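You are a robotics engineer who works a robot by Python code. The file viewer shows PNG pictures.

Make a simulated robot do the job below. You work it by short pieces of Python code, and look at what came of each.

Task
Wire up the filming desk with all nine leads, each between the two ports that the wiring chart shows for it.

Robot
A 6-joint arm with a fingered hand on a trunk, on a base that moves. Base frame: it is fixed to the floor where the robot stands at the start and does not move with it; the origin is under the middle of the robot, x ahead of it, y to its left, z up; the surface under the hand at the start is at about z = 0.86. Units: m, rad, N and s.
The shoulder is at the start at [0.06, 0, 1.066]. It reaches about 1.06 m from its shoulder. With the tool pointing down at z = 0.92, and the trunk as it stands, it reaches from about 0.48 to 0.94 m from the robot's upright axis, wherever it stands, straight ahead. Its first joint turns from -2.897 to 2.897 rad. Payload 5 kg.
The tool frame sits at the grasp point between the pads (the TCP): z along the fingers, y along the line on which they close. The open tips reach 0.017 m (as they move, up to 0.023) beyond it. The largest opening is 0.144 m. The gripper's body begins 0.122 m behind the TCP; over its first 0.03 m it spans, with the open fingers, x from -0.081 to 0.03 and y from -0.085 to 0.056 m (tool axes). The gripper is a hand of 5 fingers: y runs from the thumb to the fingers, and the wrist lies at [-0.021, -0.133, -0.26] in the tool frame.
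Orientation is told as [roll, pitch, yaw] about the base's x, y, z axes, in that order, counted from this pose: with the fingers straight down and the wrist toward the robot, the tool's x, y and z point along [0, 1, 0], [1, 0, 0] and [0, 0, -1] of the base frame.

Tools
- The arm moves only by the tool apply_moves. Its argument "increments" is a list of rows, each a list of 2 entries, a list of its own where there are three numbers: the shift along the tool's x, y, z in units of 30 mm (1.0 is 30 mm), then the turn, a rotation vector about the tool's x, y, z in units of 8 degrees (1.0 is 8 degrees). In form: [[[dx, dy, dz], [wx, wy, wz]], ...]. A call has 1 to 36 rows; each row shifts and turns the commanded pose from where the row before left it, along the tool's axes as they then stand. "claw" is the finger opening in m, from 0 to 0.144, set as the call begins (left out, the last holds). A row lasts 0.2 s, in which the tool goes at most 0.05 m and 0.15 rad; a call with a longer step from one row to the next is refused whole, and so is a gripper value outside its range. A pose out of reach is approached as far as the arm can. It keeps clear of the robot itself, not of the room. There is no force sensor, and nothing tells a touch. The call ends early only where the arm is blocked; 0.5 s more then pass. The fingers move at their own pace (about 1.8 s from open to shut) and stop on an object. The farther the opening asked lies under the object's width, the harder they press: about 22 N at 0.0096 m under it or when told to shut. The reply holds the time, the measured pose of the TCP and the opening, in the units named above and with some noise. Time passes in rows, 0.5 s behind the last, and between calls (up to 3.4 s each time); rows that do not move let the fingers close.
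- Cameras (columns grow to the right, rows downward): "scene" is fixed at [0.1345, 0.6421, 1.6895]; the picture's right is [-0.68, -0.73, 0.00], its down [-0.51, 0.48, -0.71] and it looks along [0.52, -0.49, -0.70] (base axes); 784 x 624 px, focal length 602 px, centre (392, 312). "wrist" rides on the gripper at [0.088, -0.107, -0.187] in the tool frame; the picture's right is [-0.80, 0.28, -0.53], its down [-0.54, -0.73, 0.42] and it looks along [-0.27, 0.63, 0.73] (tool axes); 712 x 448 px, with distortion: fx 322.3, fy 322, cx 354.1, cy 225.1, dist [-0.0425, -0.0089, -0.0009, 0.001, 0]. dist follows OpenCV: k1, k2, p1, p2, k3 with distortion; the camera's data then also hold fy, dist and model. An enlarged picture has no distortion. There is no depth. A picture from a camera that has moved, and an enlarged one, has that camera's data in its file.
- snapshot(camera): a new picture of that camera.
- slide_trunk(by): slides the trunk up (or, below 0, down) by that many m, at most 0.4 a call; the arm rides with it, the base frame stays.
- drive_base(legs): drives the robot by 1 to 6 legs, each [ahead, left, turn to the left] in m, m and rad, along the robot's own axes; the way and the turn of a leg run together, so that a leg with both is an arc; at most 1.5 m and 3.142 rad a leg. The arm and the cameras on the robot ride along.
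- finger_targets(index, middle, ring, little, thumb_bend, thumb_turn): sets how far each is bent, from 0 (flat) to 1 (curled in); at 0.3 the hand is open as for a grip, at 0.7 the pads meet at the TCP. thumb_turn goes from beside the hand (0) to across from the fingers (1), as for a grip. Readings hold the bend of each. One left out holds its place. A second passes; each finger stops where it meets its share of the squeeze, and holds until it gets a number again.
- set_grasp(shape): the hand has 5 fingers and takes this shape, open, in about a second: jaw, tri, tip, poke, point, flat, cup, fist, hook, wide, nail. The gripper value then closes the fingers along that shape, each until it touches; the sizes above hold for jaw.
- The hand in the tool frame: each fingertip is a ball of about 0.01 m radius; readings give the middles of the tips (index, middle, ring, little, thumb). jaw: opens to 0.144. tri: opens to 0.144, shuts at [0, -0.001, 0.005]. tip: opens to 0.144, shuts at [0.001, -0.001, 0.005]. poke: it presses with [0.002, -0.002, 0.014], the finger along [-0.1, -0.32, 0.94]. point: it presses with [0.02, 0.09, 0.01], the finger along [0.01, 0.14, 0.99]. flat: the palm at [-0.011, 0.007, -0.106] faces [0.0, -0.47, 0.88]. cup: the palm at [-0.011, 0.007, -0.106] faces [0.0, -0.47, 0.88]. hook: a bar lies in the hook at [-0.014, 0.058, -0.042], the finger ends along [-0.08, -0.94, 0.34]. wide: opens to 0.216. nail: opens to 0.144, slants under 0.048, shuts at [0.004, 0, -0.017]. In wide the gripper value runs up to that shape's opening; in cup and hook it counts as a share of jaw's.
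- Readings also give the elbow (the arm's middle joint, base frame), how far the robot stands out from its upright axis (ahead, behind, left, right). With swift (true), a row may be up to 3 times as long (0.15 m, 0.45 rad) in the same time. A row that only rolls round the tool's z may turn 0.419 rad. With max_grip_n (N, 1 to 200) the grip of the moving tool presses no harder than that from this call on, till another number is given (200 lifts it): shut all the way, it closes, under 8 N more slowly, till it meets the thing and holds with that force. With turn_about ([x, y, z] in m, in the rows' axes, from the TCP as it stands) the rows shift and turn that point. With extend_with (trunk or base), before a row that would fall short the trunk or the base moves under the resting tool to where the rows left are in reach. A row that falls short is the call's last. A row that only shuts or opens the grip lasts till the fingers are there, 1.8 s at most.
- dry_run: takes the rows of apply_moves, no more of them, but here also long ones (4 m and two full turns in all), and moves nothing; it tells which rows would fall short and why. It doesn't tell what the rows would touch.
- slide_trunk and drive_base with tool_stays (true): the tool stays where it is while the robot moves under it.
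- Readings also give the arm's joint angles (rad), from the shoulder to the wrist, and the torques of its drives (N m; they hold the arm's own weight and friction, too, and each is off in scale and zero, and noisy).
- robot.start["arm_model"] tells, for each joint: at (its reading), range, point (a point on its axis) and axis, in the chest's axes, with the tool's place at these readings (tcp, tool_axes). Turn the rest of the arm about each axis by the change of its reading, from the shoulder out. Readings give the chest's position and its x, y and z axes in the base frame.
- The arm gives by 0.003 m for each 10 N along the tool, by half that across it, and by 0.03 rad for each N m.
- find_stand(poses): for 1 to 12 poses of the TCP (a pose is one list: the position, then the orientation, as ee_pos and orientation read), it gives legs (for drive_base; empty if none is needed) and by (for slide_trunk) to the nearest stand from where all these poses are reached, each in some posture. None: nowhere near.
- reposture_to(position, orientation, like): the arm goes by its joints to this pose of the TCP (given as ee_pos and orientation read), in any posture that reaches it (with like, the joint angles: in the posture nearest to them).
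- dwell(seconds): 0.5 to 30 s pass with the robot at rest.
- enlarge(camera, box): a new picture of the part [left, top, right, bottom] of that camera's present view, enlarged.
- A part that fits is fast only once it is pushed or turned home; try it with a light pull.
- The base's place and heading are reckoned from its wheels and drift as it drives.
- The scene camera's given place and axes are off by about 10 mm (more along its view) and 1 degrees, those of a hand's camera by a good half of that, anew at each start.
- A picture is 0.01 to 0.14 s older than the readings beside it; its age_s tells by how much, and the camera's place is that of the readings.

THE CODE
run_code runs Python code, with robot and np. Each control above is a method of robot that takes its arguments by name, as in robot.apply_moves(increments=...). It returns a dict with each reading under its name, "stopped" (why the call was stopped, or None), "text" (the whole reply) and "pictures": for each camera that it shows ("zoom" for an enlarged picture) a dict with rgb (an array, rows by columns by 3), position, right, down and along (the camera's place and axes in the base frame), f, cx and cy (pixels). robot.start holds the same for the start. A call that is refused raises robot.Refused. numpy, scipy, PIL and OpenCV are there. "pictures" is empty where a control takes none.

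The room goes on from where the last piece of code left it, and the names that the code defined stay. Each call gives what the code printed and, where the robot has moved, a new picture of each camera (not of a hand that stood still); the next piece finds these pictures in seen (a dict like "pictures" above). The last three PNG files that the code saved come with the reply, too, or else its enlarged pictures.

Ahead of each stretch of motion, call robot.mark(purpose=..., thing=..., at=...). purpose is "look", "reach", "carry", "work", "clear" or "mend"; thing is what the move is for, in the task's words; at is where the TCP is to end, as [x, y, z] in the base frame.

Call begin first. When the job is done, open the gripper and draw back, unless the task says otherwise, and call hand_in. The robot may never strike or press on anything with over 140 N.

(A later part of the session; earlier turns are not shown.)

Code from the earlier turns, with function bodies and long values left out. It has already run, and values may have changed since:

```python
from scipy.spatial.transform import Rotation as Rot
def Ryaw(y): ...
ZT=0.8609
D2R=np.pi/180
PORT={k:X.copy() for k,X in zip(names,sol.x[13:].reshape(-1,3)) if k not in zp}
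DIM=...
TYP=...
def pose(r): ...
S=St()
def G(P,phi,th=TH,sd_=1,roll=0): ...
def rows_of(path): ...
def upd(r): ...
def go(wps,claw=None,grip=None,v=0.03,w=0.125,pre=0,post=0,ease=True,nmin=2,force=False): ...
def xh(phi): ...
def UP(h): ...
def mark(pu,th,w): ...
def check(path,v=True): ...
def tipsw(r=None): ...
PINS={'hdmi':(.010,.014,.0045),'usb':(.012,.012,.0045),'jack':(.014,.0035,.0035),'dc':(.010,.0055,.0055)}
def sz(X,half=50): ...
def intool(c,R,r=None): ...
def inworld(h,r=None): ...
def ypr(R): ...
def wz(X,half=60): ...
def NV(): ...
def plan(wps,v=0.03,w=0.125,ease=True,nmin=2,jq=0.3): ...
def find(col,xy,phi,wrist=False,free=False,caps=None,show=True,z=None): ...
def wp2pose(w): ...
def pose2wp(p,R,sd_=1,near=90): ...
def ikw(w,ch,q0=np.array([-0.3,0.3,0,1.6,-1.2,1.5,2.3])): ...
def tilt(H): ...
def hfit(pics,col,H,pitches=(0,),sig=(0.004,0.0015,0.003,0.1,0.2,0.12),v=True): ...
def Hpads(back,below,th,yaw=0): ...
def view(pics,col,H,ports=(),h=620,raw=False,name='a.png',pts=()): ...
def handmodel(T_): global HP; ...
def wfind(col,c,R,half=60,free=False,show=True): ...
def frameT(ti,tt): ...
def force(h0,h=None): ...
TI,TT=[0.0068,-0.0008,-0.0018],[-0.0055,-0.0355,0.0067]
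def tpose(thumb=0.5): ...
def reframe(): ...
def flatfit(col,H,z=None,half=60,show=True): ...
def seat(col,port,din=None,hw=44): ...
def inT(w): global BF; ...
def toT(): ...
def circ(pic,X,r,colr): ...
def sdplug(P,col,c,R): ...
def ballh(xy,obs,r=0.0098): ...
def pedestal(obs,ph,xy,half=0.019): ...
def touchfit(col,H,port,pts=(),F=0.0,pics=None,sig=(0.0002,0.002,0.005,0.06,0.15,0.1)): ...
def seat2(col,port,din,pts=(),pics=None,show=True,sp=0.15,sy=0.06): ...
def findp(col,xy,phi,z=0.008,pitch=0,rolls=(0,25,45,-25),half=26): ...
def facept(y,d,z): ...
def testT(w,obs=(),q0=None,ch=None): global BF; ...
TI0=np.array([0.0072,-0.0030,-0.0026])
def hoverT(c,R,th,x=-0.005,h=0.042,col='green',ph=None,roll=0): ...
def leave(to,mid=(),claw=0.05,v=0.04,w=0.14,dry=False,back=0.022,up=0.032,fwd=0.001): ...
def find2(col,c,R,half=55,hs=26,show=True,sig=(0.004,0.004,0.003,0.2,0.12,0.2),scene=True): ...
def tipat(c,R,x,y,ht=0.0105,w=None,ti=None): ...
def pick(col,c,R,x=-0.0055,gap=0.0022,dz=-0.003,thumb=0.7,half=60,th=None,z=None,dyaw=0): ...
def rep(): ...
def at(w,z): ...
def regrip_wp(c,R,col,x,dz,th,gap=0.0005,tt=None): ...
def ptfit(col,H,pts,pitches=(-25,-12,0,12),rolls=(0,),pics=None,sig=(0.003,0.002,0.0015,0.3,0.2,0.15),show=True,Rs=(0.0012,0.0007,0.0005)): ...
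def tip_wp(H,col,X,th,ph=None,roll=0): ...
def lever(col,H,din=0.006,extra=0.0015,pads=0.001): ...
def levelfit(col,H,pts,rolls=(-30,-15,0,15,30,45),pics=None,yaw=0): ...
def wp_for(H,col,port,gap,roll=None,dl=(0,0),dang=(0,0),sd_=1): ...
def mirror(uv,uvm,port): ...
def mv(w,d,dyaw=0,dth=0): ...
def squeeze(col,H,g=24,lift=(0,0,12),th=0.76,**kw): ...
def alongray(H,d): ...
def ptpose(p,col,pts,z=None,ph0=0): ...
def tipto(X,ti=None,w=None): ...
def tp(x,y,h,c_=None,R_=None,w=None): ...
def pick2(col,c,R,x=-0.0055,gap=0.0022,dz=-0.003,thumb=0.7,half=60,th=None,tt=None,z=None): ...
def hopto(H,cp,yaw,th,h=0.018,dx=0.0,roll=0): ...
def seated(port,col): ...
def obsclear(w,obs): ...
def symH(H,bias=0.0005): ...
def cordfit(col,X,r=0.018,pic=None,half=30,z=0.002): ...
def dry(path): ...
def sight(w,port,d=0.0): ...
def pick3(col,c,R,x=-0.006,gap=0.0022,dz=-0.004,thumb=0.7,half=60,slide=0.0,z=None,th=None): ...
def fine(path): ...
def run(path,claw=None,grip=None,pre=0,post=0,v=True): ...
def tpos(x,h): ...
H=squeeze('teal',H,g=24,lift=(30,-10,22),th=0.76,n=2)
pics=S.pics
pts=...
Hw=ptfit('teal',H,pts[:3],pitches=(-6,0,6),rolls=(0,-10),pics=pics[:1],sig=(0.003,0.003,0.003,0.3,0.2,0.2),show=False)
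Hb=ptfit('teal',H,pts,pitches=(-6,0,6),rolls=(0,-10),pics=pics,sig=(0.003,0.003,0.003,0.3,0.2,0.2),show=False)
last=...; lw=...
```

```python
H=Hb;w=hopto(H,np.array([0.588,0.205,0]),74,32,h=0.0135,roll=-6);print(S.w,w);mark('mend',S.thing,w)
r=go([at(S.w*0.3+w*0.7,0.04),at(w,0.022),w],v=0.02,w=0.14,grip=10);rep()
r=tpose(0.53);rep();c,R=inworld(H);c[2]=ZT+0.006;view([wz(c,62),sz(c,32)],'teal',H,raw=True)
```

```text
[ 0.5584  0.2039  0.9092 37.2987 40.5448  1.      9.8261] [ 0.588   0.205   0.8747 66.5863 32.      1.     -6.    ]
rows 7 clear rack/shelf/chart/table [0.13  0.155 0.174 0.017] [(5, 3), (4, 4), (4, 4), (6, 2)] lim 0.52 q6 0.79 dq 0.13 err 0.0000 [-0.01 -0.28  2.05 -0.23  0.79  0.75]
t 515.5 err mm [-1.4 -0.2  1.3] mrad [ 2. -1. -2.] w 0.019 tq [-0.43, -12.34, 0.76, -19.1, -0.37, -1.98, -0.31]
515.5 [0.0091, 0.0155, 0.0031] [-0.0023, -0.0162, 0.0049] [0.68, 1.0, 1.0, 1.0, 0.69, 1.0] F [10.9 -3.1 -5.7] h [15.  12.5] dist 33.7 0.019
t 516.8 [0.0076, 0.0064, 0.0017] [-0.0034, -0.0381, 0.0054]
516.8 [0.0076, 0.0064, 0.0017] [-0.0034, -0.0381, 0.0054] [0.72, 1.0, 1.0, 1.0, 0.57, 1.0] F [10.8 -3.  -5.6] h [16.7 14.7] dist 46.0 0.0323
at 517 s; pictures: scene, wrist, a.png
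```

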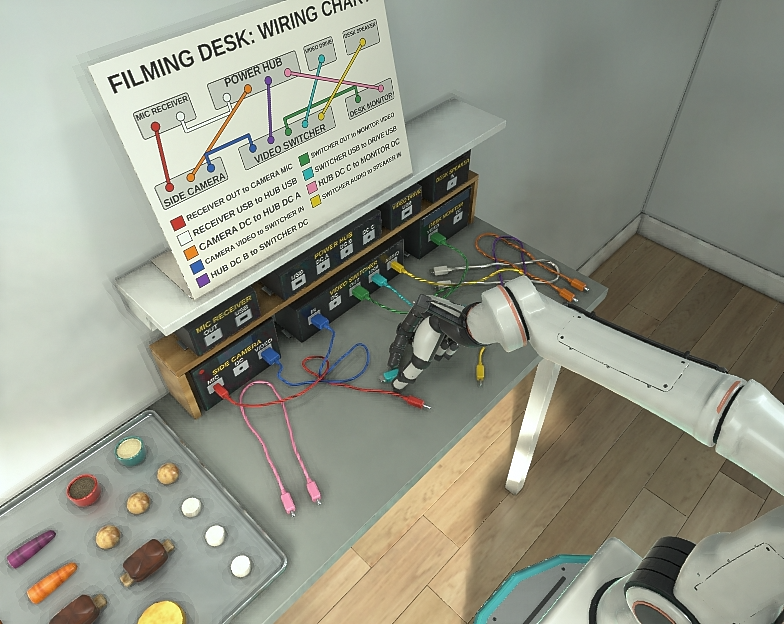

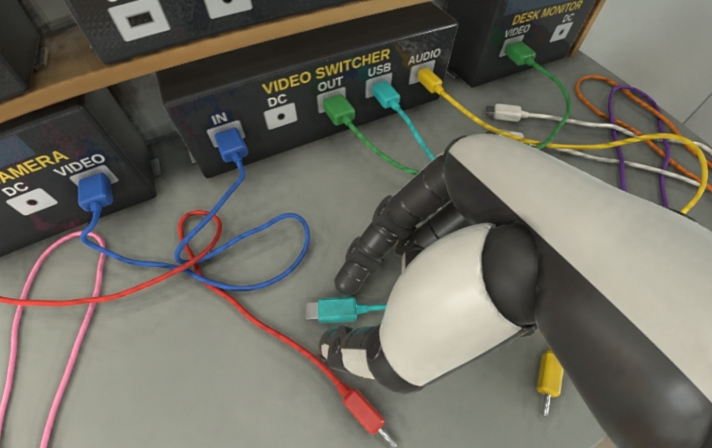

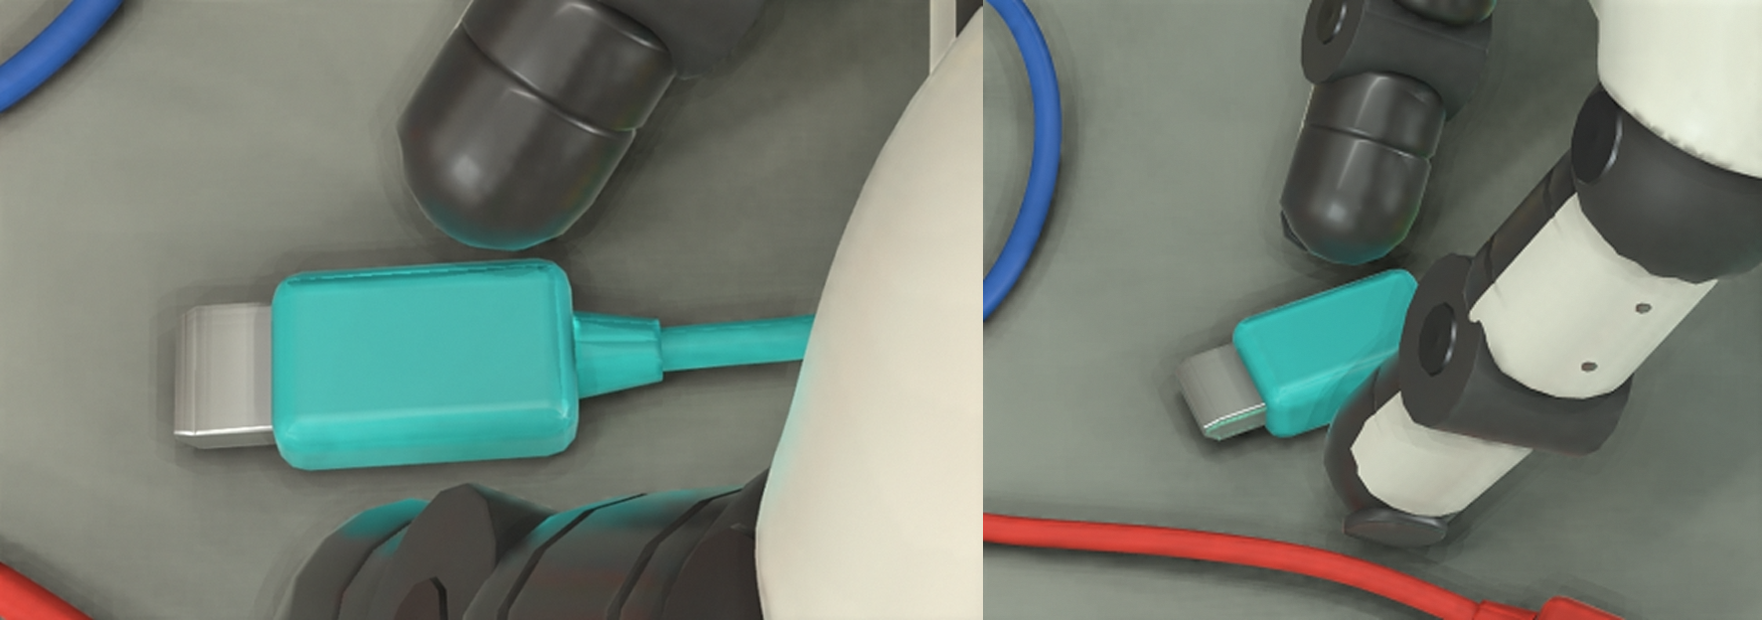

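```python
c,R=wfind('teal',np.array([0.592,0.21,ZT+0.006]),Ryaw(76*D2R),show=False);frameT(TI,TT);handmodel(True);print(S.w)
def pick4(col,c,R,x=-0.0065,gap=0.0022,dz=-0.004,thumb=0.7,half=60,th=25,roll=0,n=3,z=None,ha=0.02):
    ph=ypr(R)[0];ph+=360*round((S.w[3]-ph)/360);w=S.w.copy();w[3]=ph;w[4]=th;w[6]=roll
    R=Ryaw(ph*D2R);slow=S.last['fingertips'][0][1]>0.001
    w=tipat(c,R,x,-(DIM[TYP[col]][1]/2+0.0095+gap),w=w,ti=TI0 if slow else None);w[2]+=dz
    mark('reach',S.thing,w);wa=w.copy();wa[2]+=ha
    path=[S.w+(wa-S.w)*i/n for i in range(1,n+1)]+[wa+(w-wa)*f for f in(0.4,0.75,0.93,1)];check(path);S.h0=h0=S.last
    r=run(path);print(force(h0)[0],(1000*(tipsw()[[0,4],2]-ZT)).round(1),r['fingertips'][0])
    r=robot.finger_targets(thumb_bend=thumb);upd(r);rep()
    return flatfit(col,intool(c-gap*xh(ph+90)*1.5,R),z=z,half=half)
H=pick4('teal',c,R,n=4,roll=1)
```

```text
fit d [ 0.1 -0.5 -1.8] [-0.3  0.1 -0.3] +- [0.2 0.3 1. ] [1.1 1.1 0.6] n [107, 76] rms 0.11
teal [0.5827 0.2118 0.8654] h 4.2 [69.7  0.1 -0.5]
tips in plug frame [[-7.3, -15.4, 12.4], [1.7, 29.7, 10.7]]
[  0.5736   0.2123   0.8763  58.7186  32.8267   1.     -12.5112]
rows 8 clear rack/shelf/chart/table [0.093 0.109 0.115 0.002] [(3, 4), (5, 18), (5, 18), (7, 2)] lim 0.60 q6 0.90 dq 0.13 err 0.0000 [ 0.05 -0.02  1.74 -0.23  1.19  0.35]
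t 518.7 err mm [ 1.4 -0.2  7.1] mrad [  2. -12.  -5.] w 0.0298 tq [-1.29, -13.33, 0.79, -12.79, -0.35, -0.05, -0.6]
[-8.5  2.2 -4.3] [10.6 16.9] [0.0063, 0.0015, -0.0014]
520.0 [0.0065, 0.0011, -0.0023] [-0.0035, -0.0315, 0.0064] [0.73, 1.0, 1.0, 1.0, 0.68, 1.0] F [-4.2  0.6 -4.5] h [10.6 10.9] dist 35.2 0.0204
fit d [-0.1 -0.2 -0.2] [-0.1  0.2  0.5] +- [0.2 0.1 1.1] [1.3 1.7 0.6] n [65, 81] rms 0.05
teal [0.5887 0.2111 0.8675] h 6.3 [76.1  0.5  0.1]
tips in plug frame (mm) [[-10.8, -16.9, 4.2], [-5.1, 17.8, 4.6]]
tilt 26.0
at 520 s; pictures: scene, wrist, a.png
```

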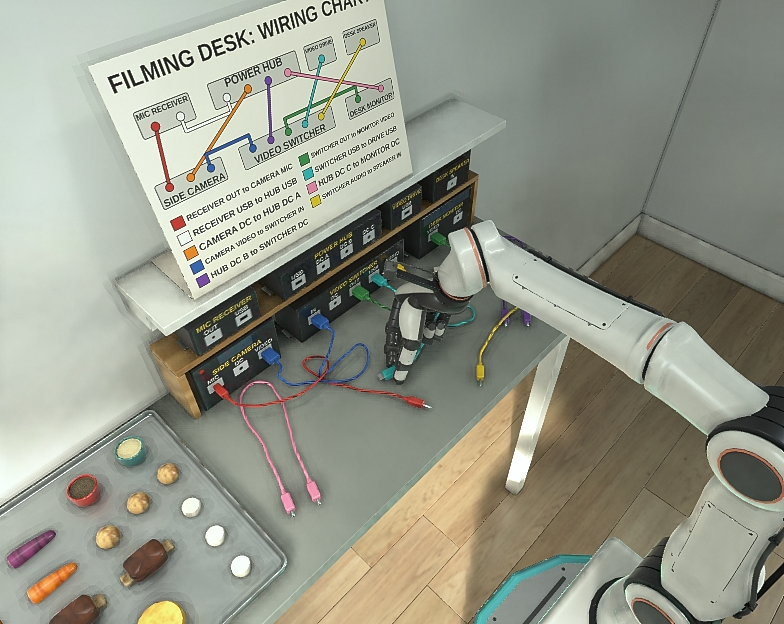

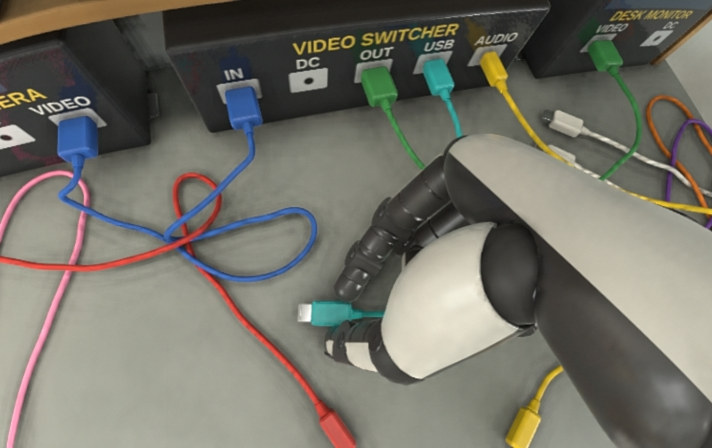

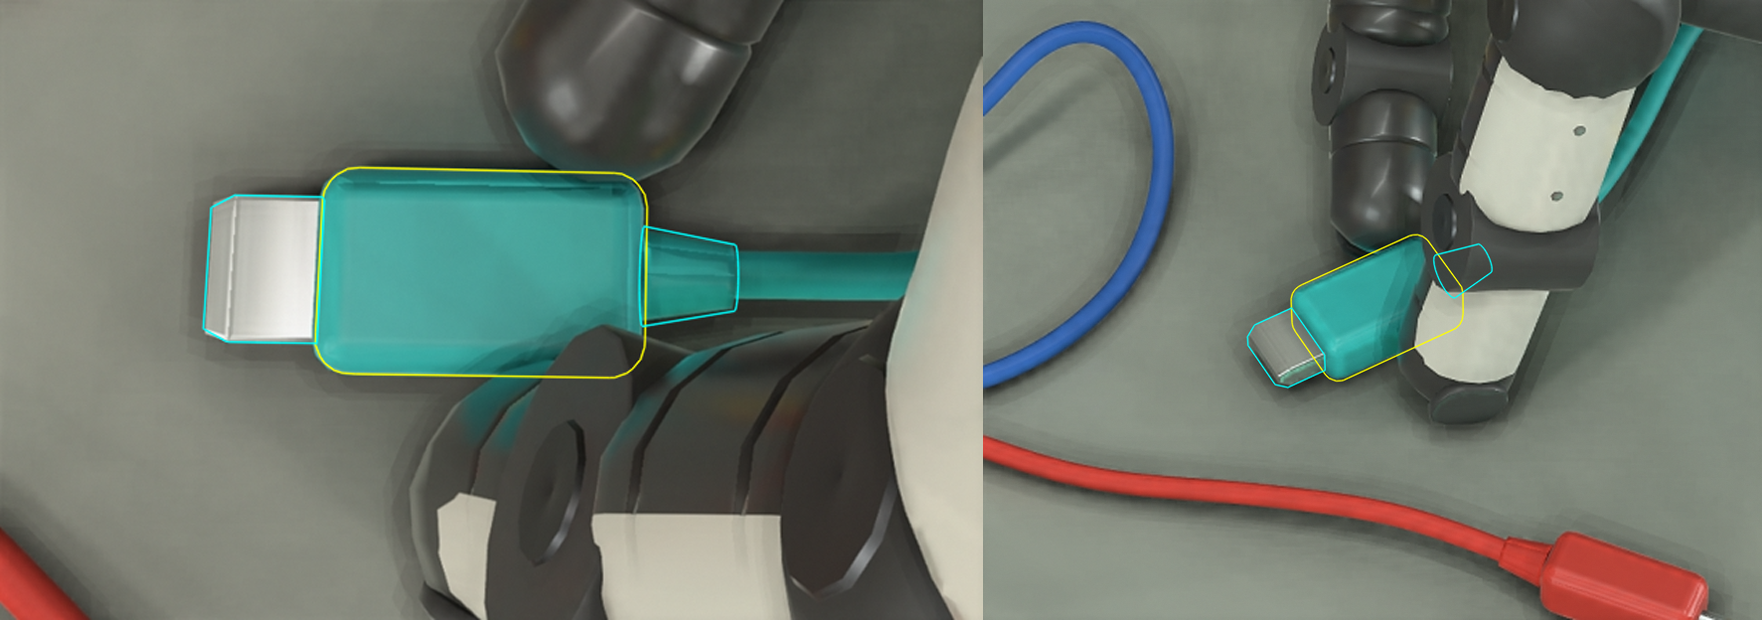

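```python
c,R=inworld(H);mark('mend',S.thing,S.w);r=robot.finger_targets(index=0.74,thumb_bend=0.53);upd(r);rep()
w=S.w.copy();w[3]=77;w[6]=0;p,_=pose(S.last);w[:3]+=p-S.p;w[2]+=0.0
ti=TI0;Rn=wp2pose(w)[1]
def idx(x,y,h):
    X=c+Ryaw(76*D2R)@np.array([x,y,0])/1000;X[2]=ZT+h/1000;return pose2wp(X-Rn@ti+np.array([-0.0015,0.0015,0]),Rn,1,77)
path=[idx(-9,-21,14),idx(-6.5,-21,14),idx(-6,-20.5,10),idx(-6,-20.2,7.5)];check(path);r=run(path);rep()
r=robot.finger_targets(thumb_bend=0.7);upd(r);rep();H=flatfit('teal',intool(c,R))
```

```text
521.3 [0.0072, -0.0045, -0.004] [-0.0069, -0.0572, 0.0049] [0.74, 1.0, 1.0, 1.0, 0.49, 1.0] F [-4.8  0.2  3.6] h [10.6 16.4] dist 55.3 0.04
rows 4 clear rack/shelf/chart/table [0.081 0.111 0.118 0.003] [(1, 4), (1, 18), (1, 18), (3, 2)] lim 0.86 q6 1.19 dq 0.18 err 0.0000 [ 0.07  0.01  1.71 -0.17  1.19  0.18]
t 522.6 err mm [-0.9  0.3  3.2] mrad [-2. -3. -4.] w 0.0262 tq [-0.2, -17.51, 0.73, -17.92, 0.22, -0.98, -0.26]
522.6 [0.0082, -0.0045, -0.003] [-0.0037, -0.0429, 0.0046] [0.74, 1.0, 1.0, 1.0, 0.6, 1.0] F [-5.5  0.9  4.5] h [11.9 13.9] dist 40.9 0.0262
523.9 [0.0078, -0.0008, -0.0026] [-0.0052, -0.0341, 0.0064] [0.74, 1.0, 1.0, 1.0, 0.68, 1.0] F [-3.7 -0.1  1.3] h [10.5  9.4] dist 36.9 0.0215
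fit d [-0.2 -0.1 -0.3] [-0.4  0.3 -0.2] +- [0.2 0.1 1.1] [1.3 1.7 0.6] n [80, 81] rms 0.07
teal [0.5905 0.2146 0.8671] h 5.9 [78.   0.4 -0.6]
tips in plug frame (mm) [[-9.7, -17.0, 4.4], [-9.6, 19.9, 3.7]]
tilt 25.5
at 524 s; pictures: scene, wrist, a.png
```

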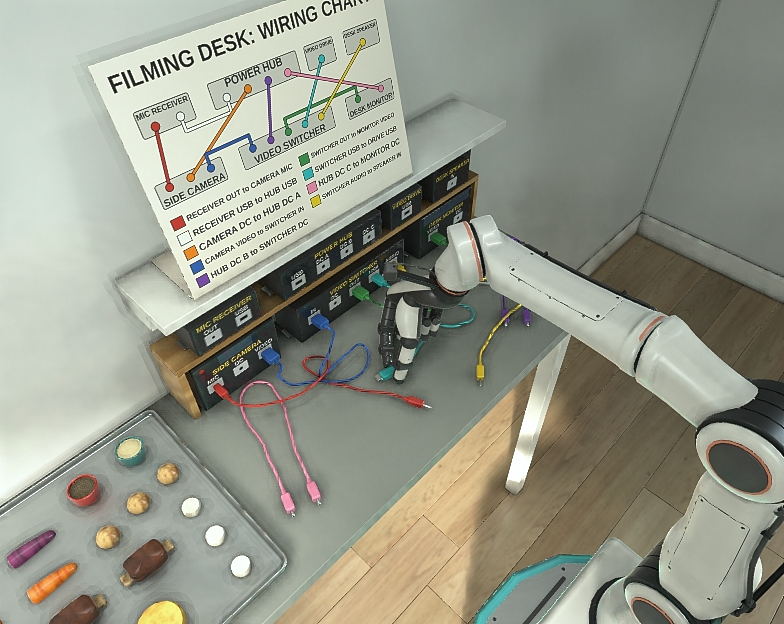

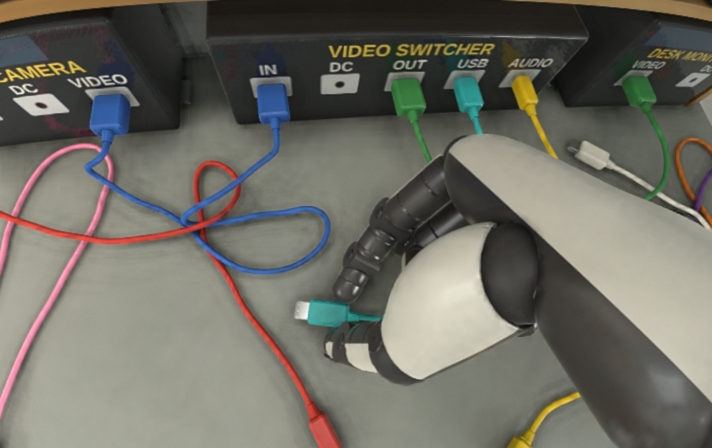

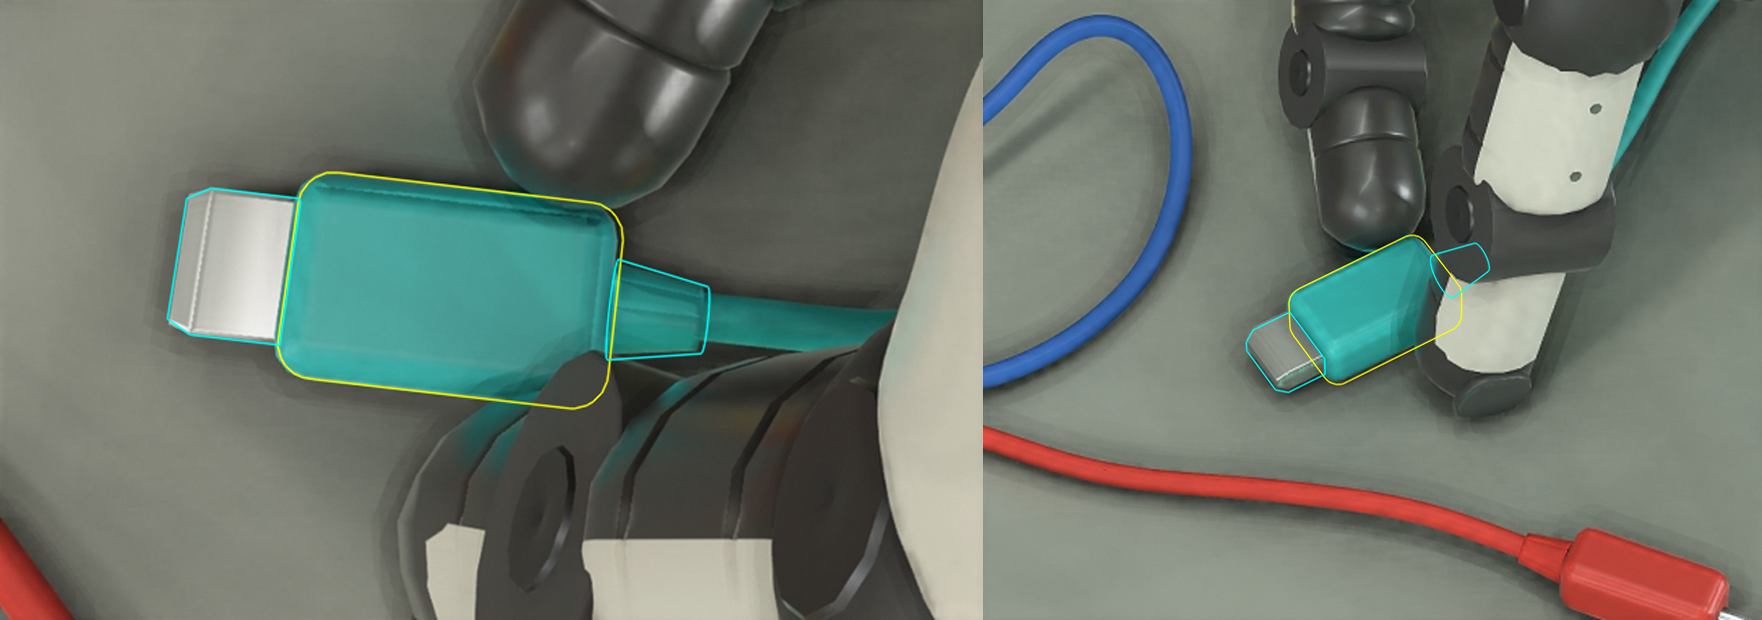

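```python
reframe();cp,phc=cordfit('red',np.array([0.578,0.25]),r=0.014)
w=hopto(H,cp,62,28,h=0.0105,dx=0.001);print(S.w,w);mark('work',S.thing,w)
wc=w.copy();wc[:2]+=np.array([-0.0005,0.0015]);w0=S.w.copy();f_=xh(62)*1000
path=[mv(w0,[0,0,3.5]),at(w0,0.016),at(w0*0.7+wc*0.3,0.022),at(w0*0.3+wc*0.7,0.023),at(w0*0.03+wc*0.97,0.021),at(wc,0.016),mv(at(wc,0.012),0.001*f_),mv(at(wc,0.009),0.003*f_)];check(path)
r=run(path);rep();c,R=inworld(Hpads(0.008,0.001,30));pics=[wz(c,55),sz(c,26)];H=hfit(pics,'teal',intool(c,R),pitches=(-6,0,6),sig=(0.003,0.002,0.0015,0.1,0.15,0.12));view(pics,'teal',H)
```

```text
red cord [0.5761 0.2523 0.8632] 39.2 436 sd 1.4
[ 0.5895  0.2052  0.8676 78.1084 25.4069  1.     -1.7712] [ 0.5766  0.2532  0.8717 61.8431 28.      1.      0.    ]
rows 8 clear rack/shelf/chart/table [0.082 0.112 0.118 0.004] [(0, 4), (0, 18), (0, 18), (7, 9)] lim 0.76 q6 1.16 dq 0.20 err 0.0000 [-0.08 -0.08  1.8  -0.31  1.16  0.68]
t 526.2 err mm [-0.5  0.6  2.6] mrad [ 4. -1. -1.] w 0.0179 tq [-0.54, -14.08, 0.74, -16.3, -0.36, -0.73, -0.37]
526.2 [0.0087, 0.0, -0.0008] [-0.0041, -0.0294, 0.0069] [0.73, 1.0, 1.0, 1.0, 0.69, 1.0] F [-6.  -0.1 -0.2] h [10.1  9.9] dist 33.0 0.0179
starts [(0.82, [62.3, -16.4, 5.5]), (0.82, [62.3, -16.3, 6.3]), (0.82, [62.3, -16.3, 5.3])]
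plug [0.5846 0.2664 0.8709] [ 62.3 -16.3   5.3] tilt in hand 12.0
tips in plug frame (mm) [[-9.2, -15.8, 4.6], [-10.2, 17.0, 1.6]]
at 527 s; pictures: scene, wrist, a.png
```

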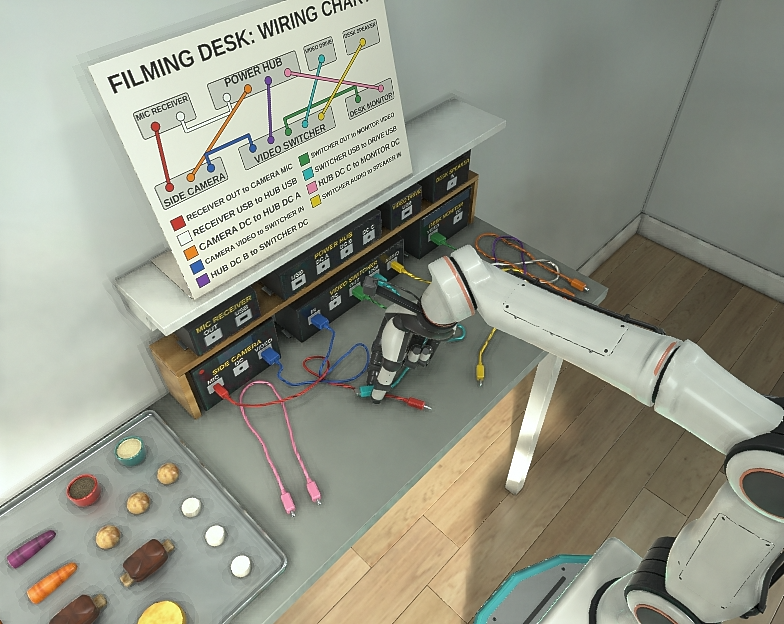

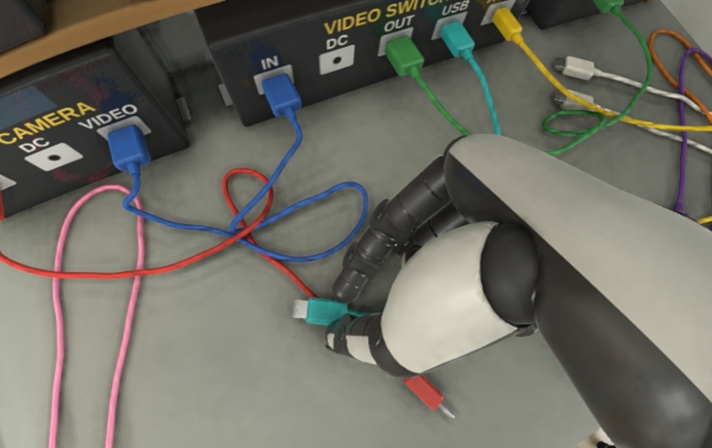

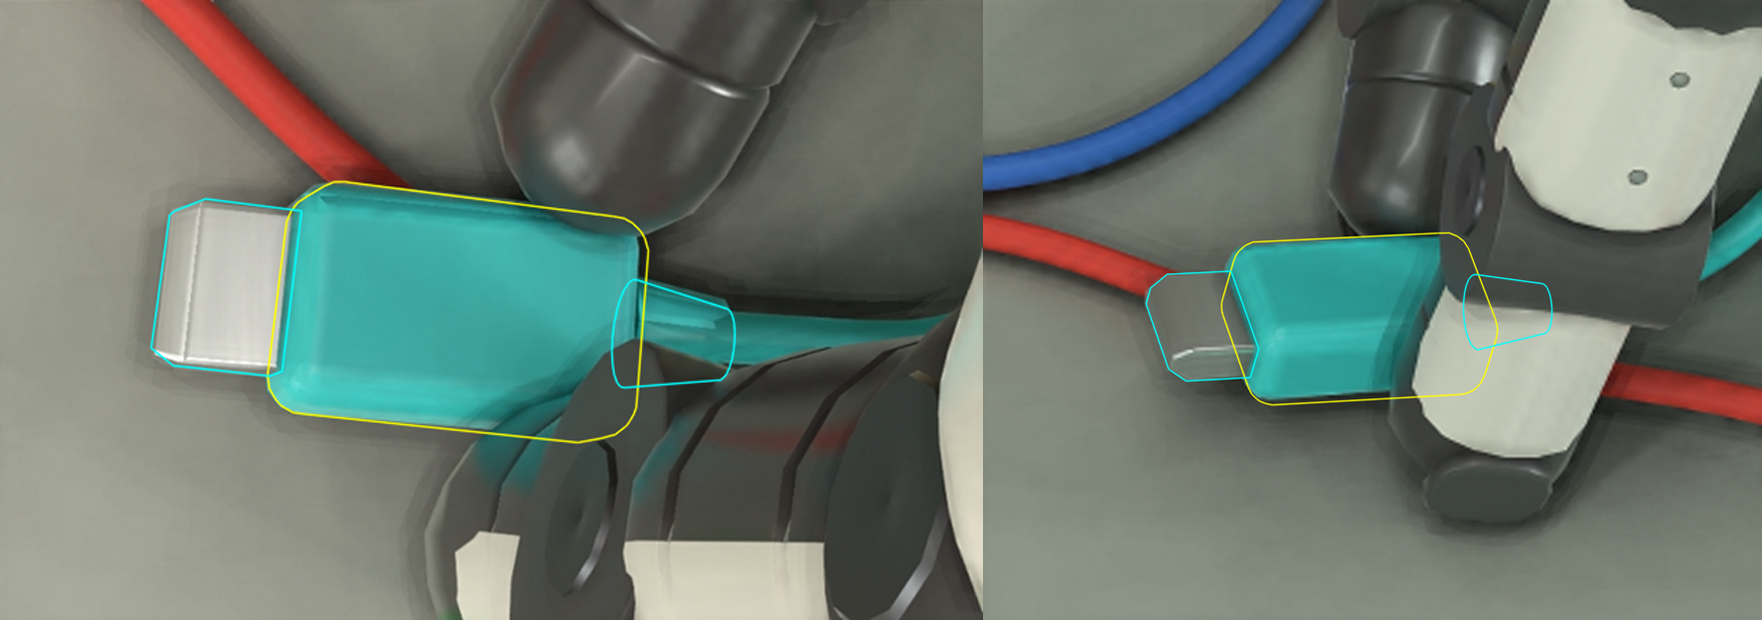

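```python
reframe();cR1,RR1=find('red',(0.517,0.226),200);yw=(ypr(RR1)[0]+360)%360-180
def dry(path):
    r=robot.dry_run(increments=rows_of(fine(path)[:36]));ok='every row is in reach' in r['text'];print('dry:',r['text'].split('\n')[0][:200]);return ok
for dy,th in((18,40),(18,37),(10,37),(22,34)):
    w=hopto(H,cR1,yw+dy,th,h=0.018,dx=0.003);wc=w.copy();wc[:2]+=np.array([-0.0005,0.001]);w0=S.w.copy()
    path=[at(w0,0.015)]+plan([at(w0*0.95+wc*0.05,0.028),at(w0*0.5+wc*0.5,0.038),at(w0*0.05+wc*0.95,0.036),at(wc,0.032)],v=0.03,w=0.135,ease=False);check(path+[wc])
    if dry(path+[mv(wc,[-3,0,0])]): print(dy,th);break
```

```text
red [0.5129 0.2245 0.8675] [-156.2   -0.     0.1] d 0.238
rows 6 clear rack/shelf/chart/table [0.112 0.115 0.122 0.002] [(0, 4), (0, 18), (0, 18), (5, 11)] lim 0.41 q6 1.02 dq 0.16 err 0.0000 [-0.05 -0.44  2.16 -0.31  1.02  1.16]
dry: would fall short: row 6 (row 6: the arm would meet the robot's body; short by 0.007 m and 0.0 rad; the last pose is in reach with the trunk moved by 0.05 m; with extend_with the robot looks for a plac
rows 6 clear rack/shelf/chart/table [0.112 0.115 0.122 0.006] [(0, 4), (0, 18), (0, 18), (5, 11)] lim 0.45 q6 1.08 dq 0.16 err 0.0000 [-0.07 -0.41  2.11 -0.38  1.08  1.16]
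dry: every row is in reach
18 37
at 529 s; pictures: scene, wrist, a.png
```

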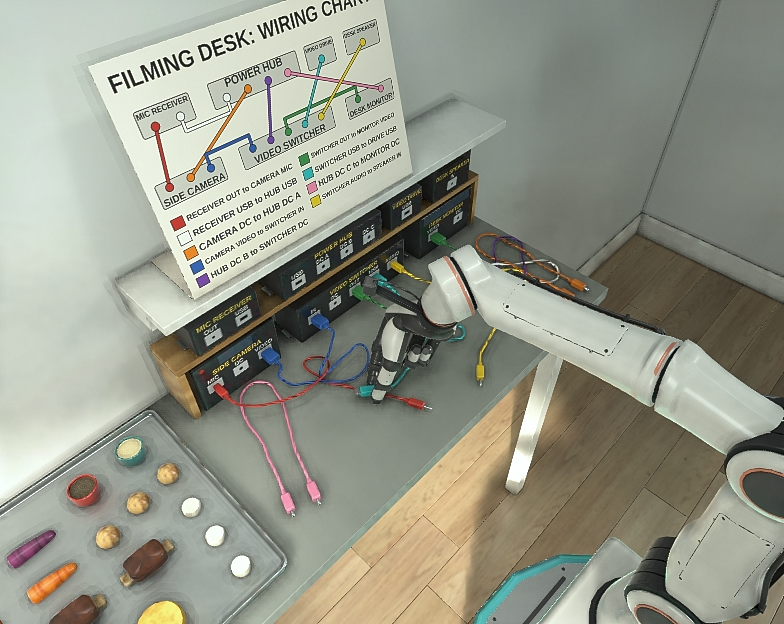

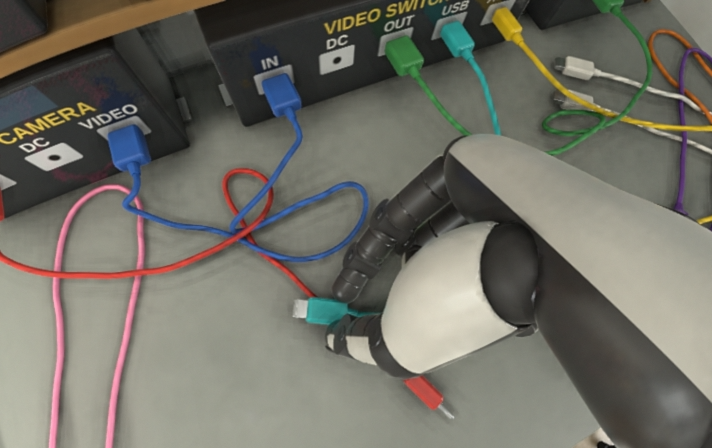

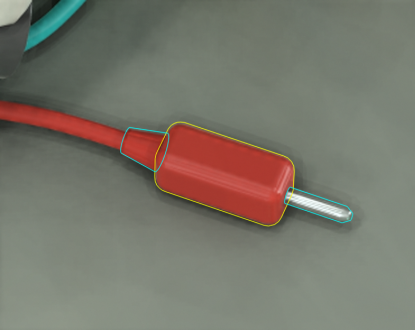

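```python
c,R=inworld(H);print(c,tilt(H))
pics=[wz(c,70),sz(c,60)]
view(pics,'teal',H)
```

```text
[0.5846 0.2664 0.8709] 12.480047705863614
at 529 s; pictures: a.png
```

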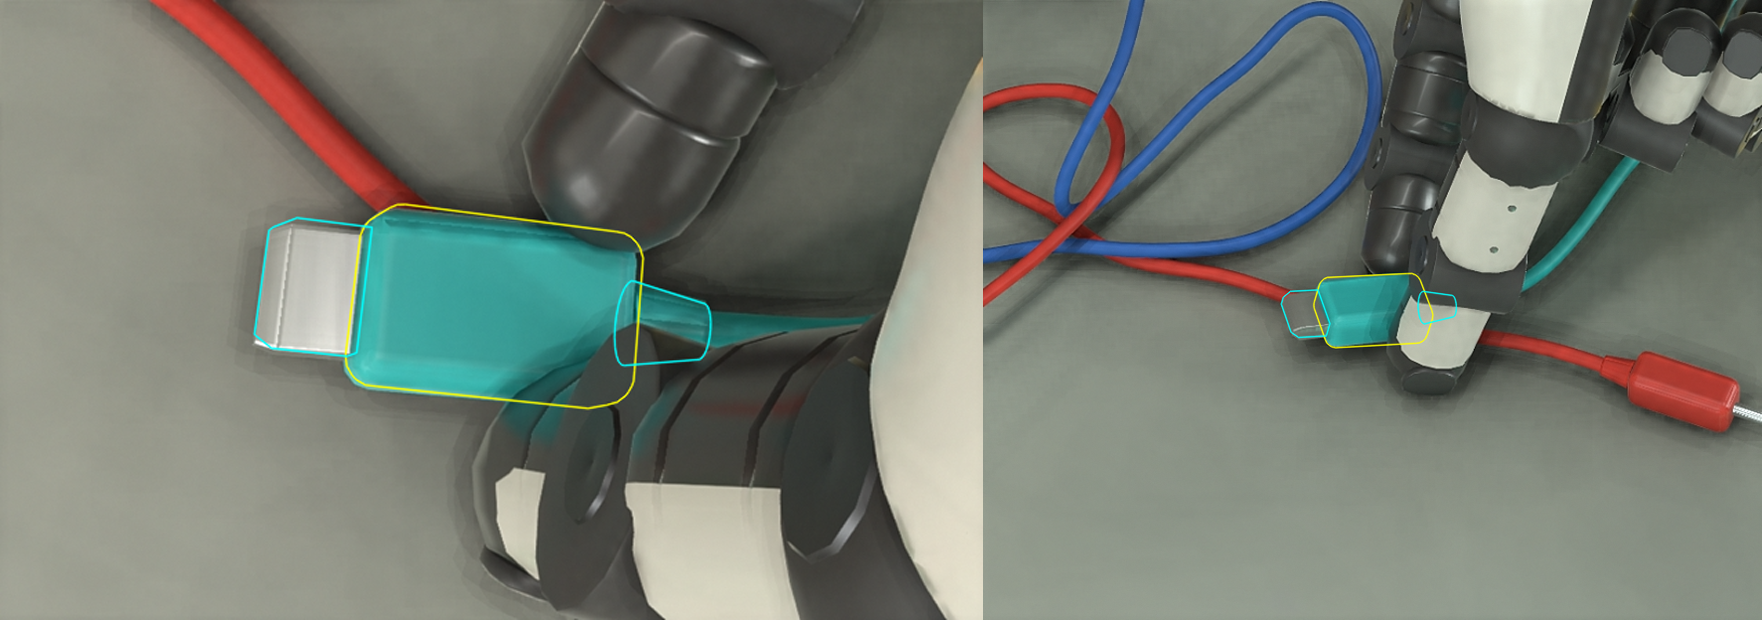

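```python
print(np.array(path).round(4))
```

```text
[[ 0.5801  0.2569  0.8762 64.0239 28.5172  1.     -0.4589]
 [ 0.5723  0.2533  0.8932 61.2998 29.5299  1.     -0.4041]
 [ 0.5528  0.2446  0.8989 54.5109 32.0536  1.     -0.2676]
 [ 0.5333  0.2359  0.8989 47.7284 34.5749  1.     -0.1312]
 [ 0.5146  0.2275  0.8932 41.2048 37.      1.     -0.    ]]
at 529 s; pictures: none, as the robot has not moved
```

```python
mark('work',S.thing,wc);S.h0=S.last
r=run(path);rep()
c,R=inworld(H);pics=[wz(c,60),sz(c,40)]
H=hfit(pics[:1],'teal',H,pitches=(-12,-4,4,12),sig=(0.002,0.002,0.001,0.2,0.08,0.12));view(pics,'teal',H)
print(cR1,ypr(RR1))
```

```text
t 530.7 err mm [-2.   1.   0.3] mrad [ 3. -9. -2.] w 0.0168 tq [-0.17, -7.91, 0.54, -18.7, -0.56, -1.46, -0.24]
530.7 [0.0081, 0.0007, 0.0004] [-0.0031, -0.0275, 0.0055] [0.73, 1.0, 1.0, 1.0, 0.69, 1.0] F [ 7.4  0.2 -3.2] h [30.9 33.1] dist 30.8 0.0168
starts [(0.88, [40.8, -36.1, 1.5]), (0.85, [40.9, -29.9, 1.3]), (0.86, [40.9, -20.4, 2.9]), (0.82, [40.6, -12.3, 5.0])]
plug [0.5203 0.235  0.8967] [ 40.8 -36.1   1.5] tilt in hand 1.5
tips in plug frame (mm) [[-10.7, -16.4, 2.6], [-9.9, 14.4, 4.0]]
[0.5129 0.2245 0.8675] [-156.2   -0.     0.1]
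at 531 s; pictures: scene, wrist, a.png
```

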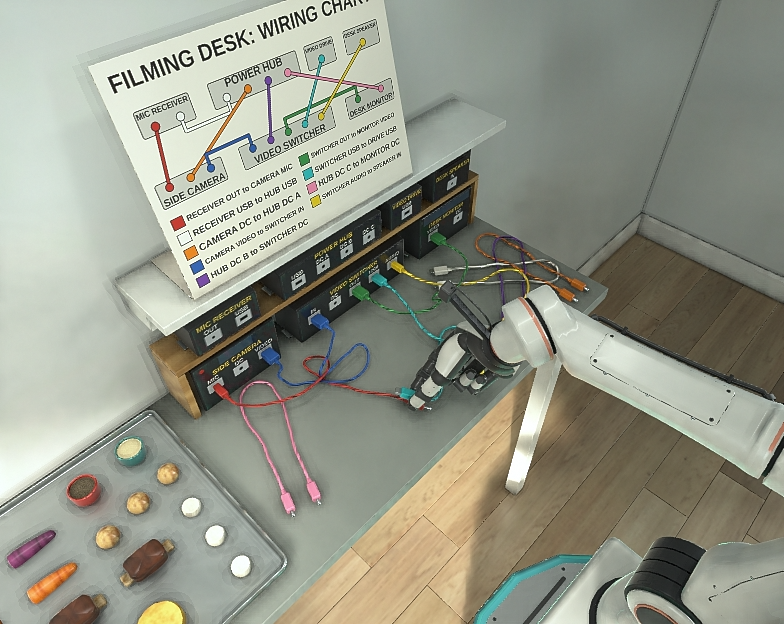

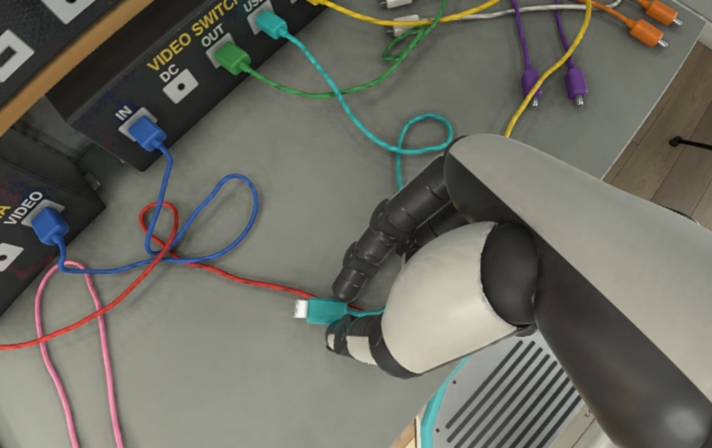

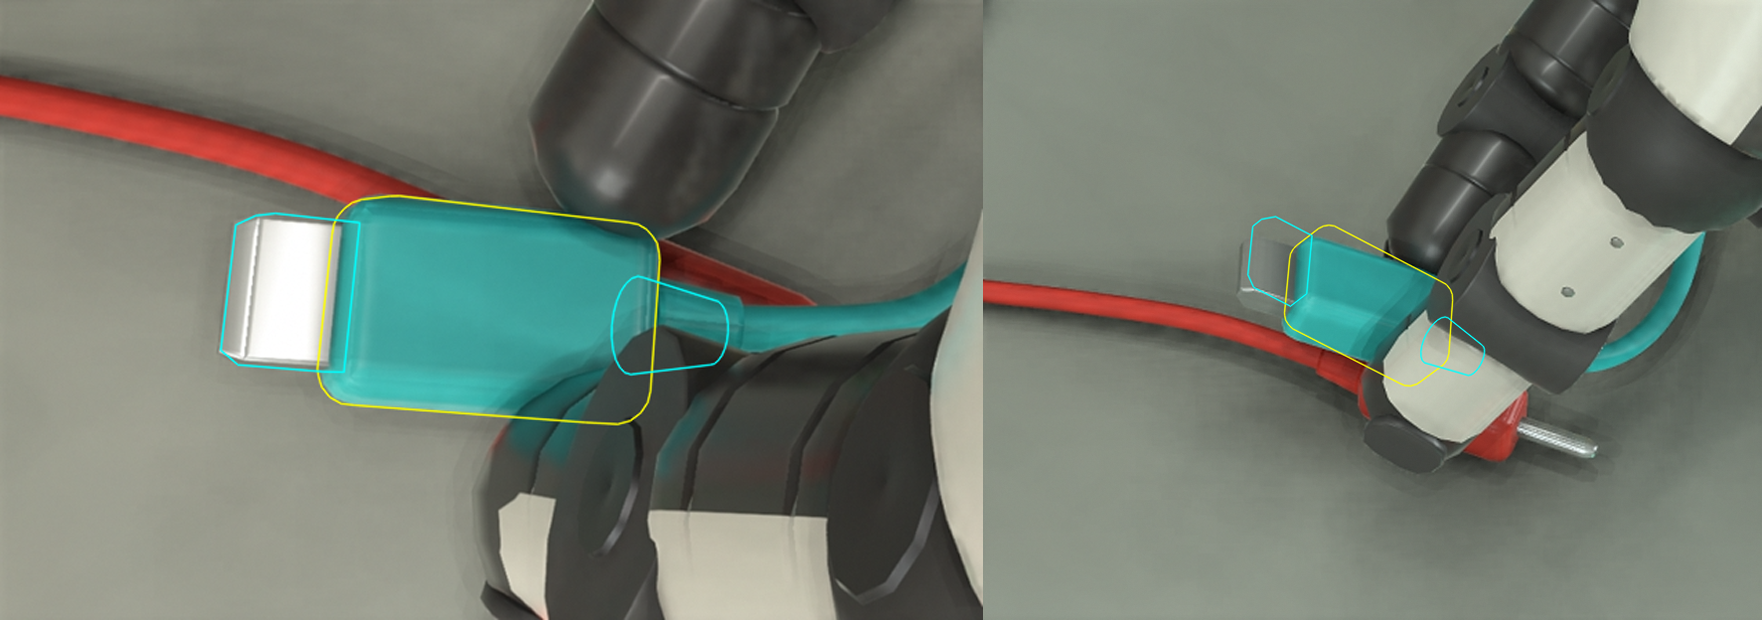

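```python
H=ptfit('teal',H,[((-22,0,0),(742,322)),((22,-6,2.25),(261,219)),((22,6,2.25),(245,357)),((22,-6,-2.25),(235,225)),((22,6,-2.25),(222,351)),((22,6,2.25),(1240,287)),((22,-6,2.25),(1243,243))],pitches=(-12,0,12))
c,R=inworld(H);print('rel to R1',((c-cR1)@RR1*1000).round(1),((tipsw()[[0,4]]-cR1)@RR1*1000).round(1))
print(DIM,PINS)
```

```text
[(0.29, np.float64(19.2), 8.2), (0.29, np.float64(19.3), 8.2), (0.29, np.float64(19.3), 8.2)]
plug [0.521  0.2347 0.8947] [ 41.6 -18.2  13.8] tilt 19.3
tips in plug frame (mm) [[-10.7, -15.0, 4.5], [-10.3, 15.3, -0.7]]
rel to R1 [-11.6  -6.   27.3] [[ -6.4  12.1  24.6]
 [  3.2 -17.1  26.9]]
{'hdmi': (0.028, 0.0208, 0.012, 0.003), 'usb': (0.028, 0.017, 0.012, 0.003), 'jack': (0.028, 0.0122, 0.0125, 0.003), 'dc': (0.028, 0.013, 0.0132, 0.003)} {'hdmi': (0.0093, 0.014, 0.0045), 'usb': (0.0095, 0.012, 0.0045), 'jack': (0.014, 0.0035, 0.0035), 'dc': (0.01, 0.0055, 0.0055)}
at 531 s; pictures: a.png
```

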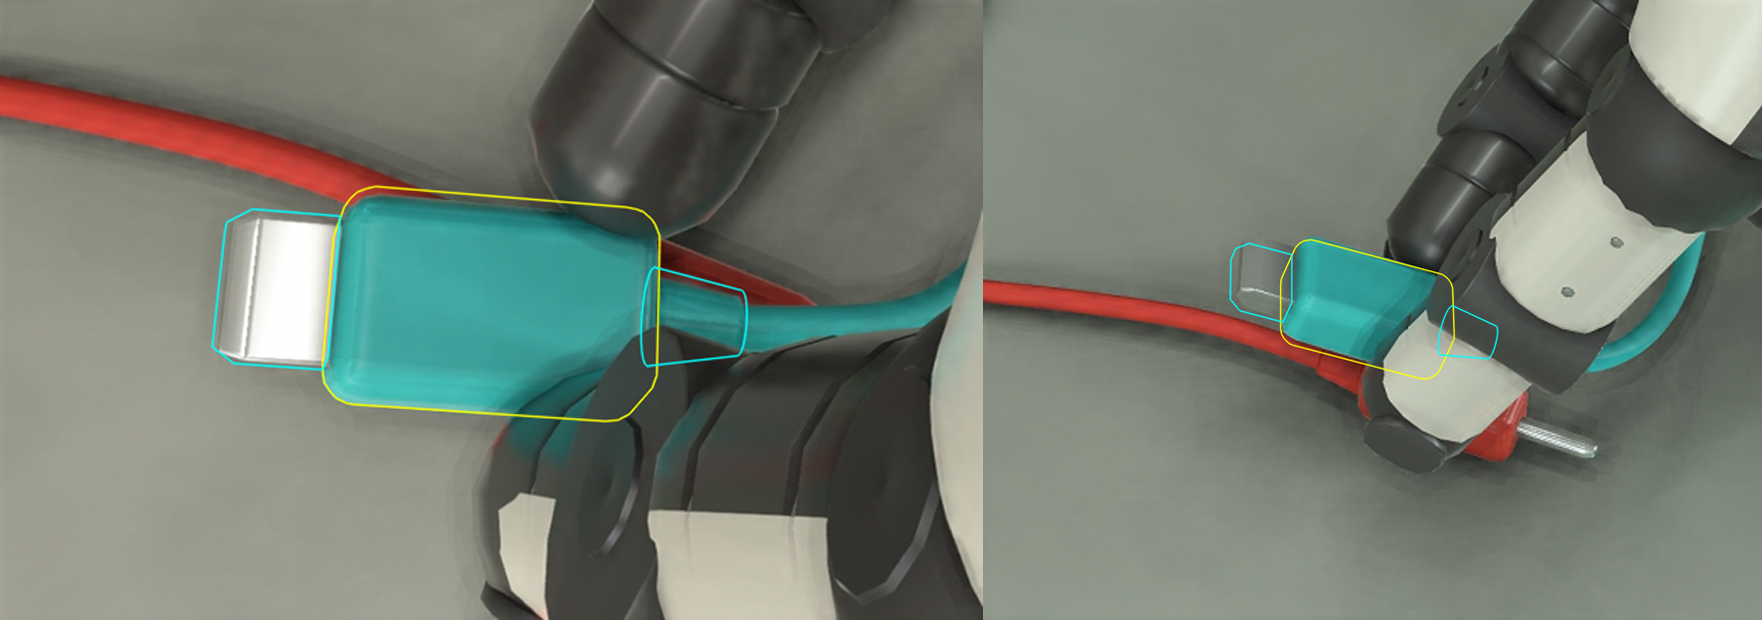

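```python
w1=wc.copy();w1[:3]+=0.001*xh(293.8);w1[2]=ZT+0.0185
path=[S.w+(w1-S.w)*f for f in(0.3,0.6,0.85,1)]
if dry(path):
    S.h0=S.last;r=run(path);rep()
    c,R=inworld(H);pics=[wz(c,60),sz(c,40)]
    H=hfit(pics[:1],'teal',H,pitches=(-12,0,12,20),sig=(0.002,0.002,0.002,0.2,0.08,0.12));view(pics,'teal',H)
```

```text
dry: every row is in reach
t 531.9 err mm [-2.7  0.5  2.7] mrad [ 0. -4. -2.] w 0.0166 tq [-0.74, -7.18, 0.78, -16.37, -0.7, -1.28, -0.23]
531.9 [0.0081, -0.0001, -0.0014] [-0.0031, -0.0275, 0.0055] [0.73, 1.0, 1.0, 1.0, 0.69, 1.0] F [ 0.9  0.3 -3.6] h [21.5 22. ] dist 30.4 0.0166
starts [(0.96, [41.2, -28.4, 1.2]), (0.97, [41.2, -17.0, 2.2]), (0.98, [41.1, -5.6, 4.5]), (0.94, [41.0, 0.9, 6.2])]
plug [0.5206 0.2338 0.8813] [41.1 -5.6  4.5] tilt in hand 31.5
tips in plug frame (mm) [[-11.3, -15.7, 3.8], [-10.9, 14.6, 1.8]]
at 532 s; pictures: scene, wrist, a.png
```

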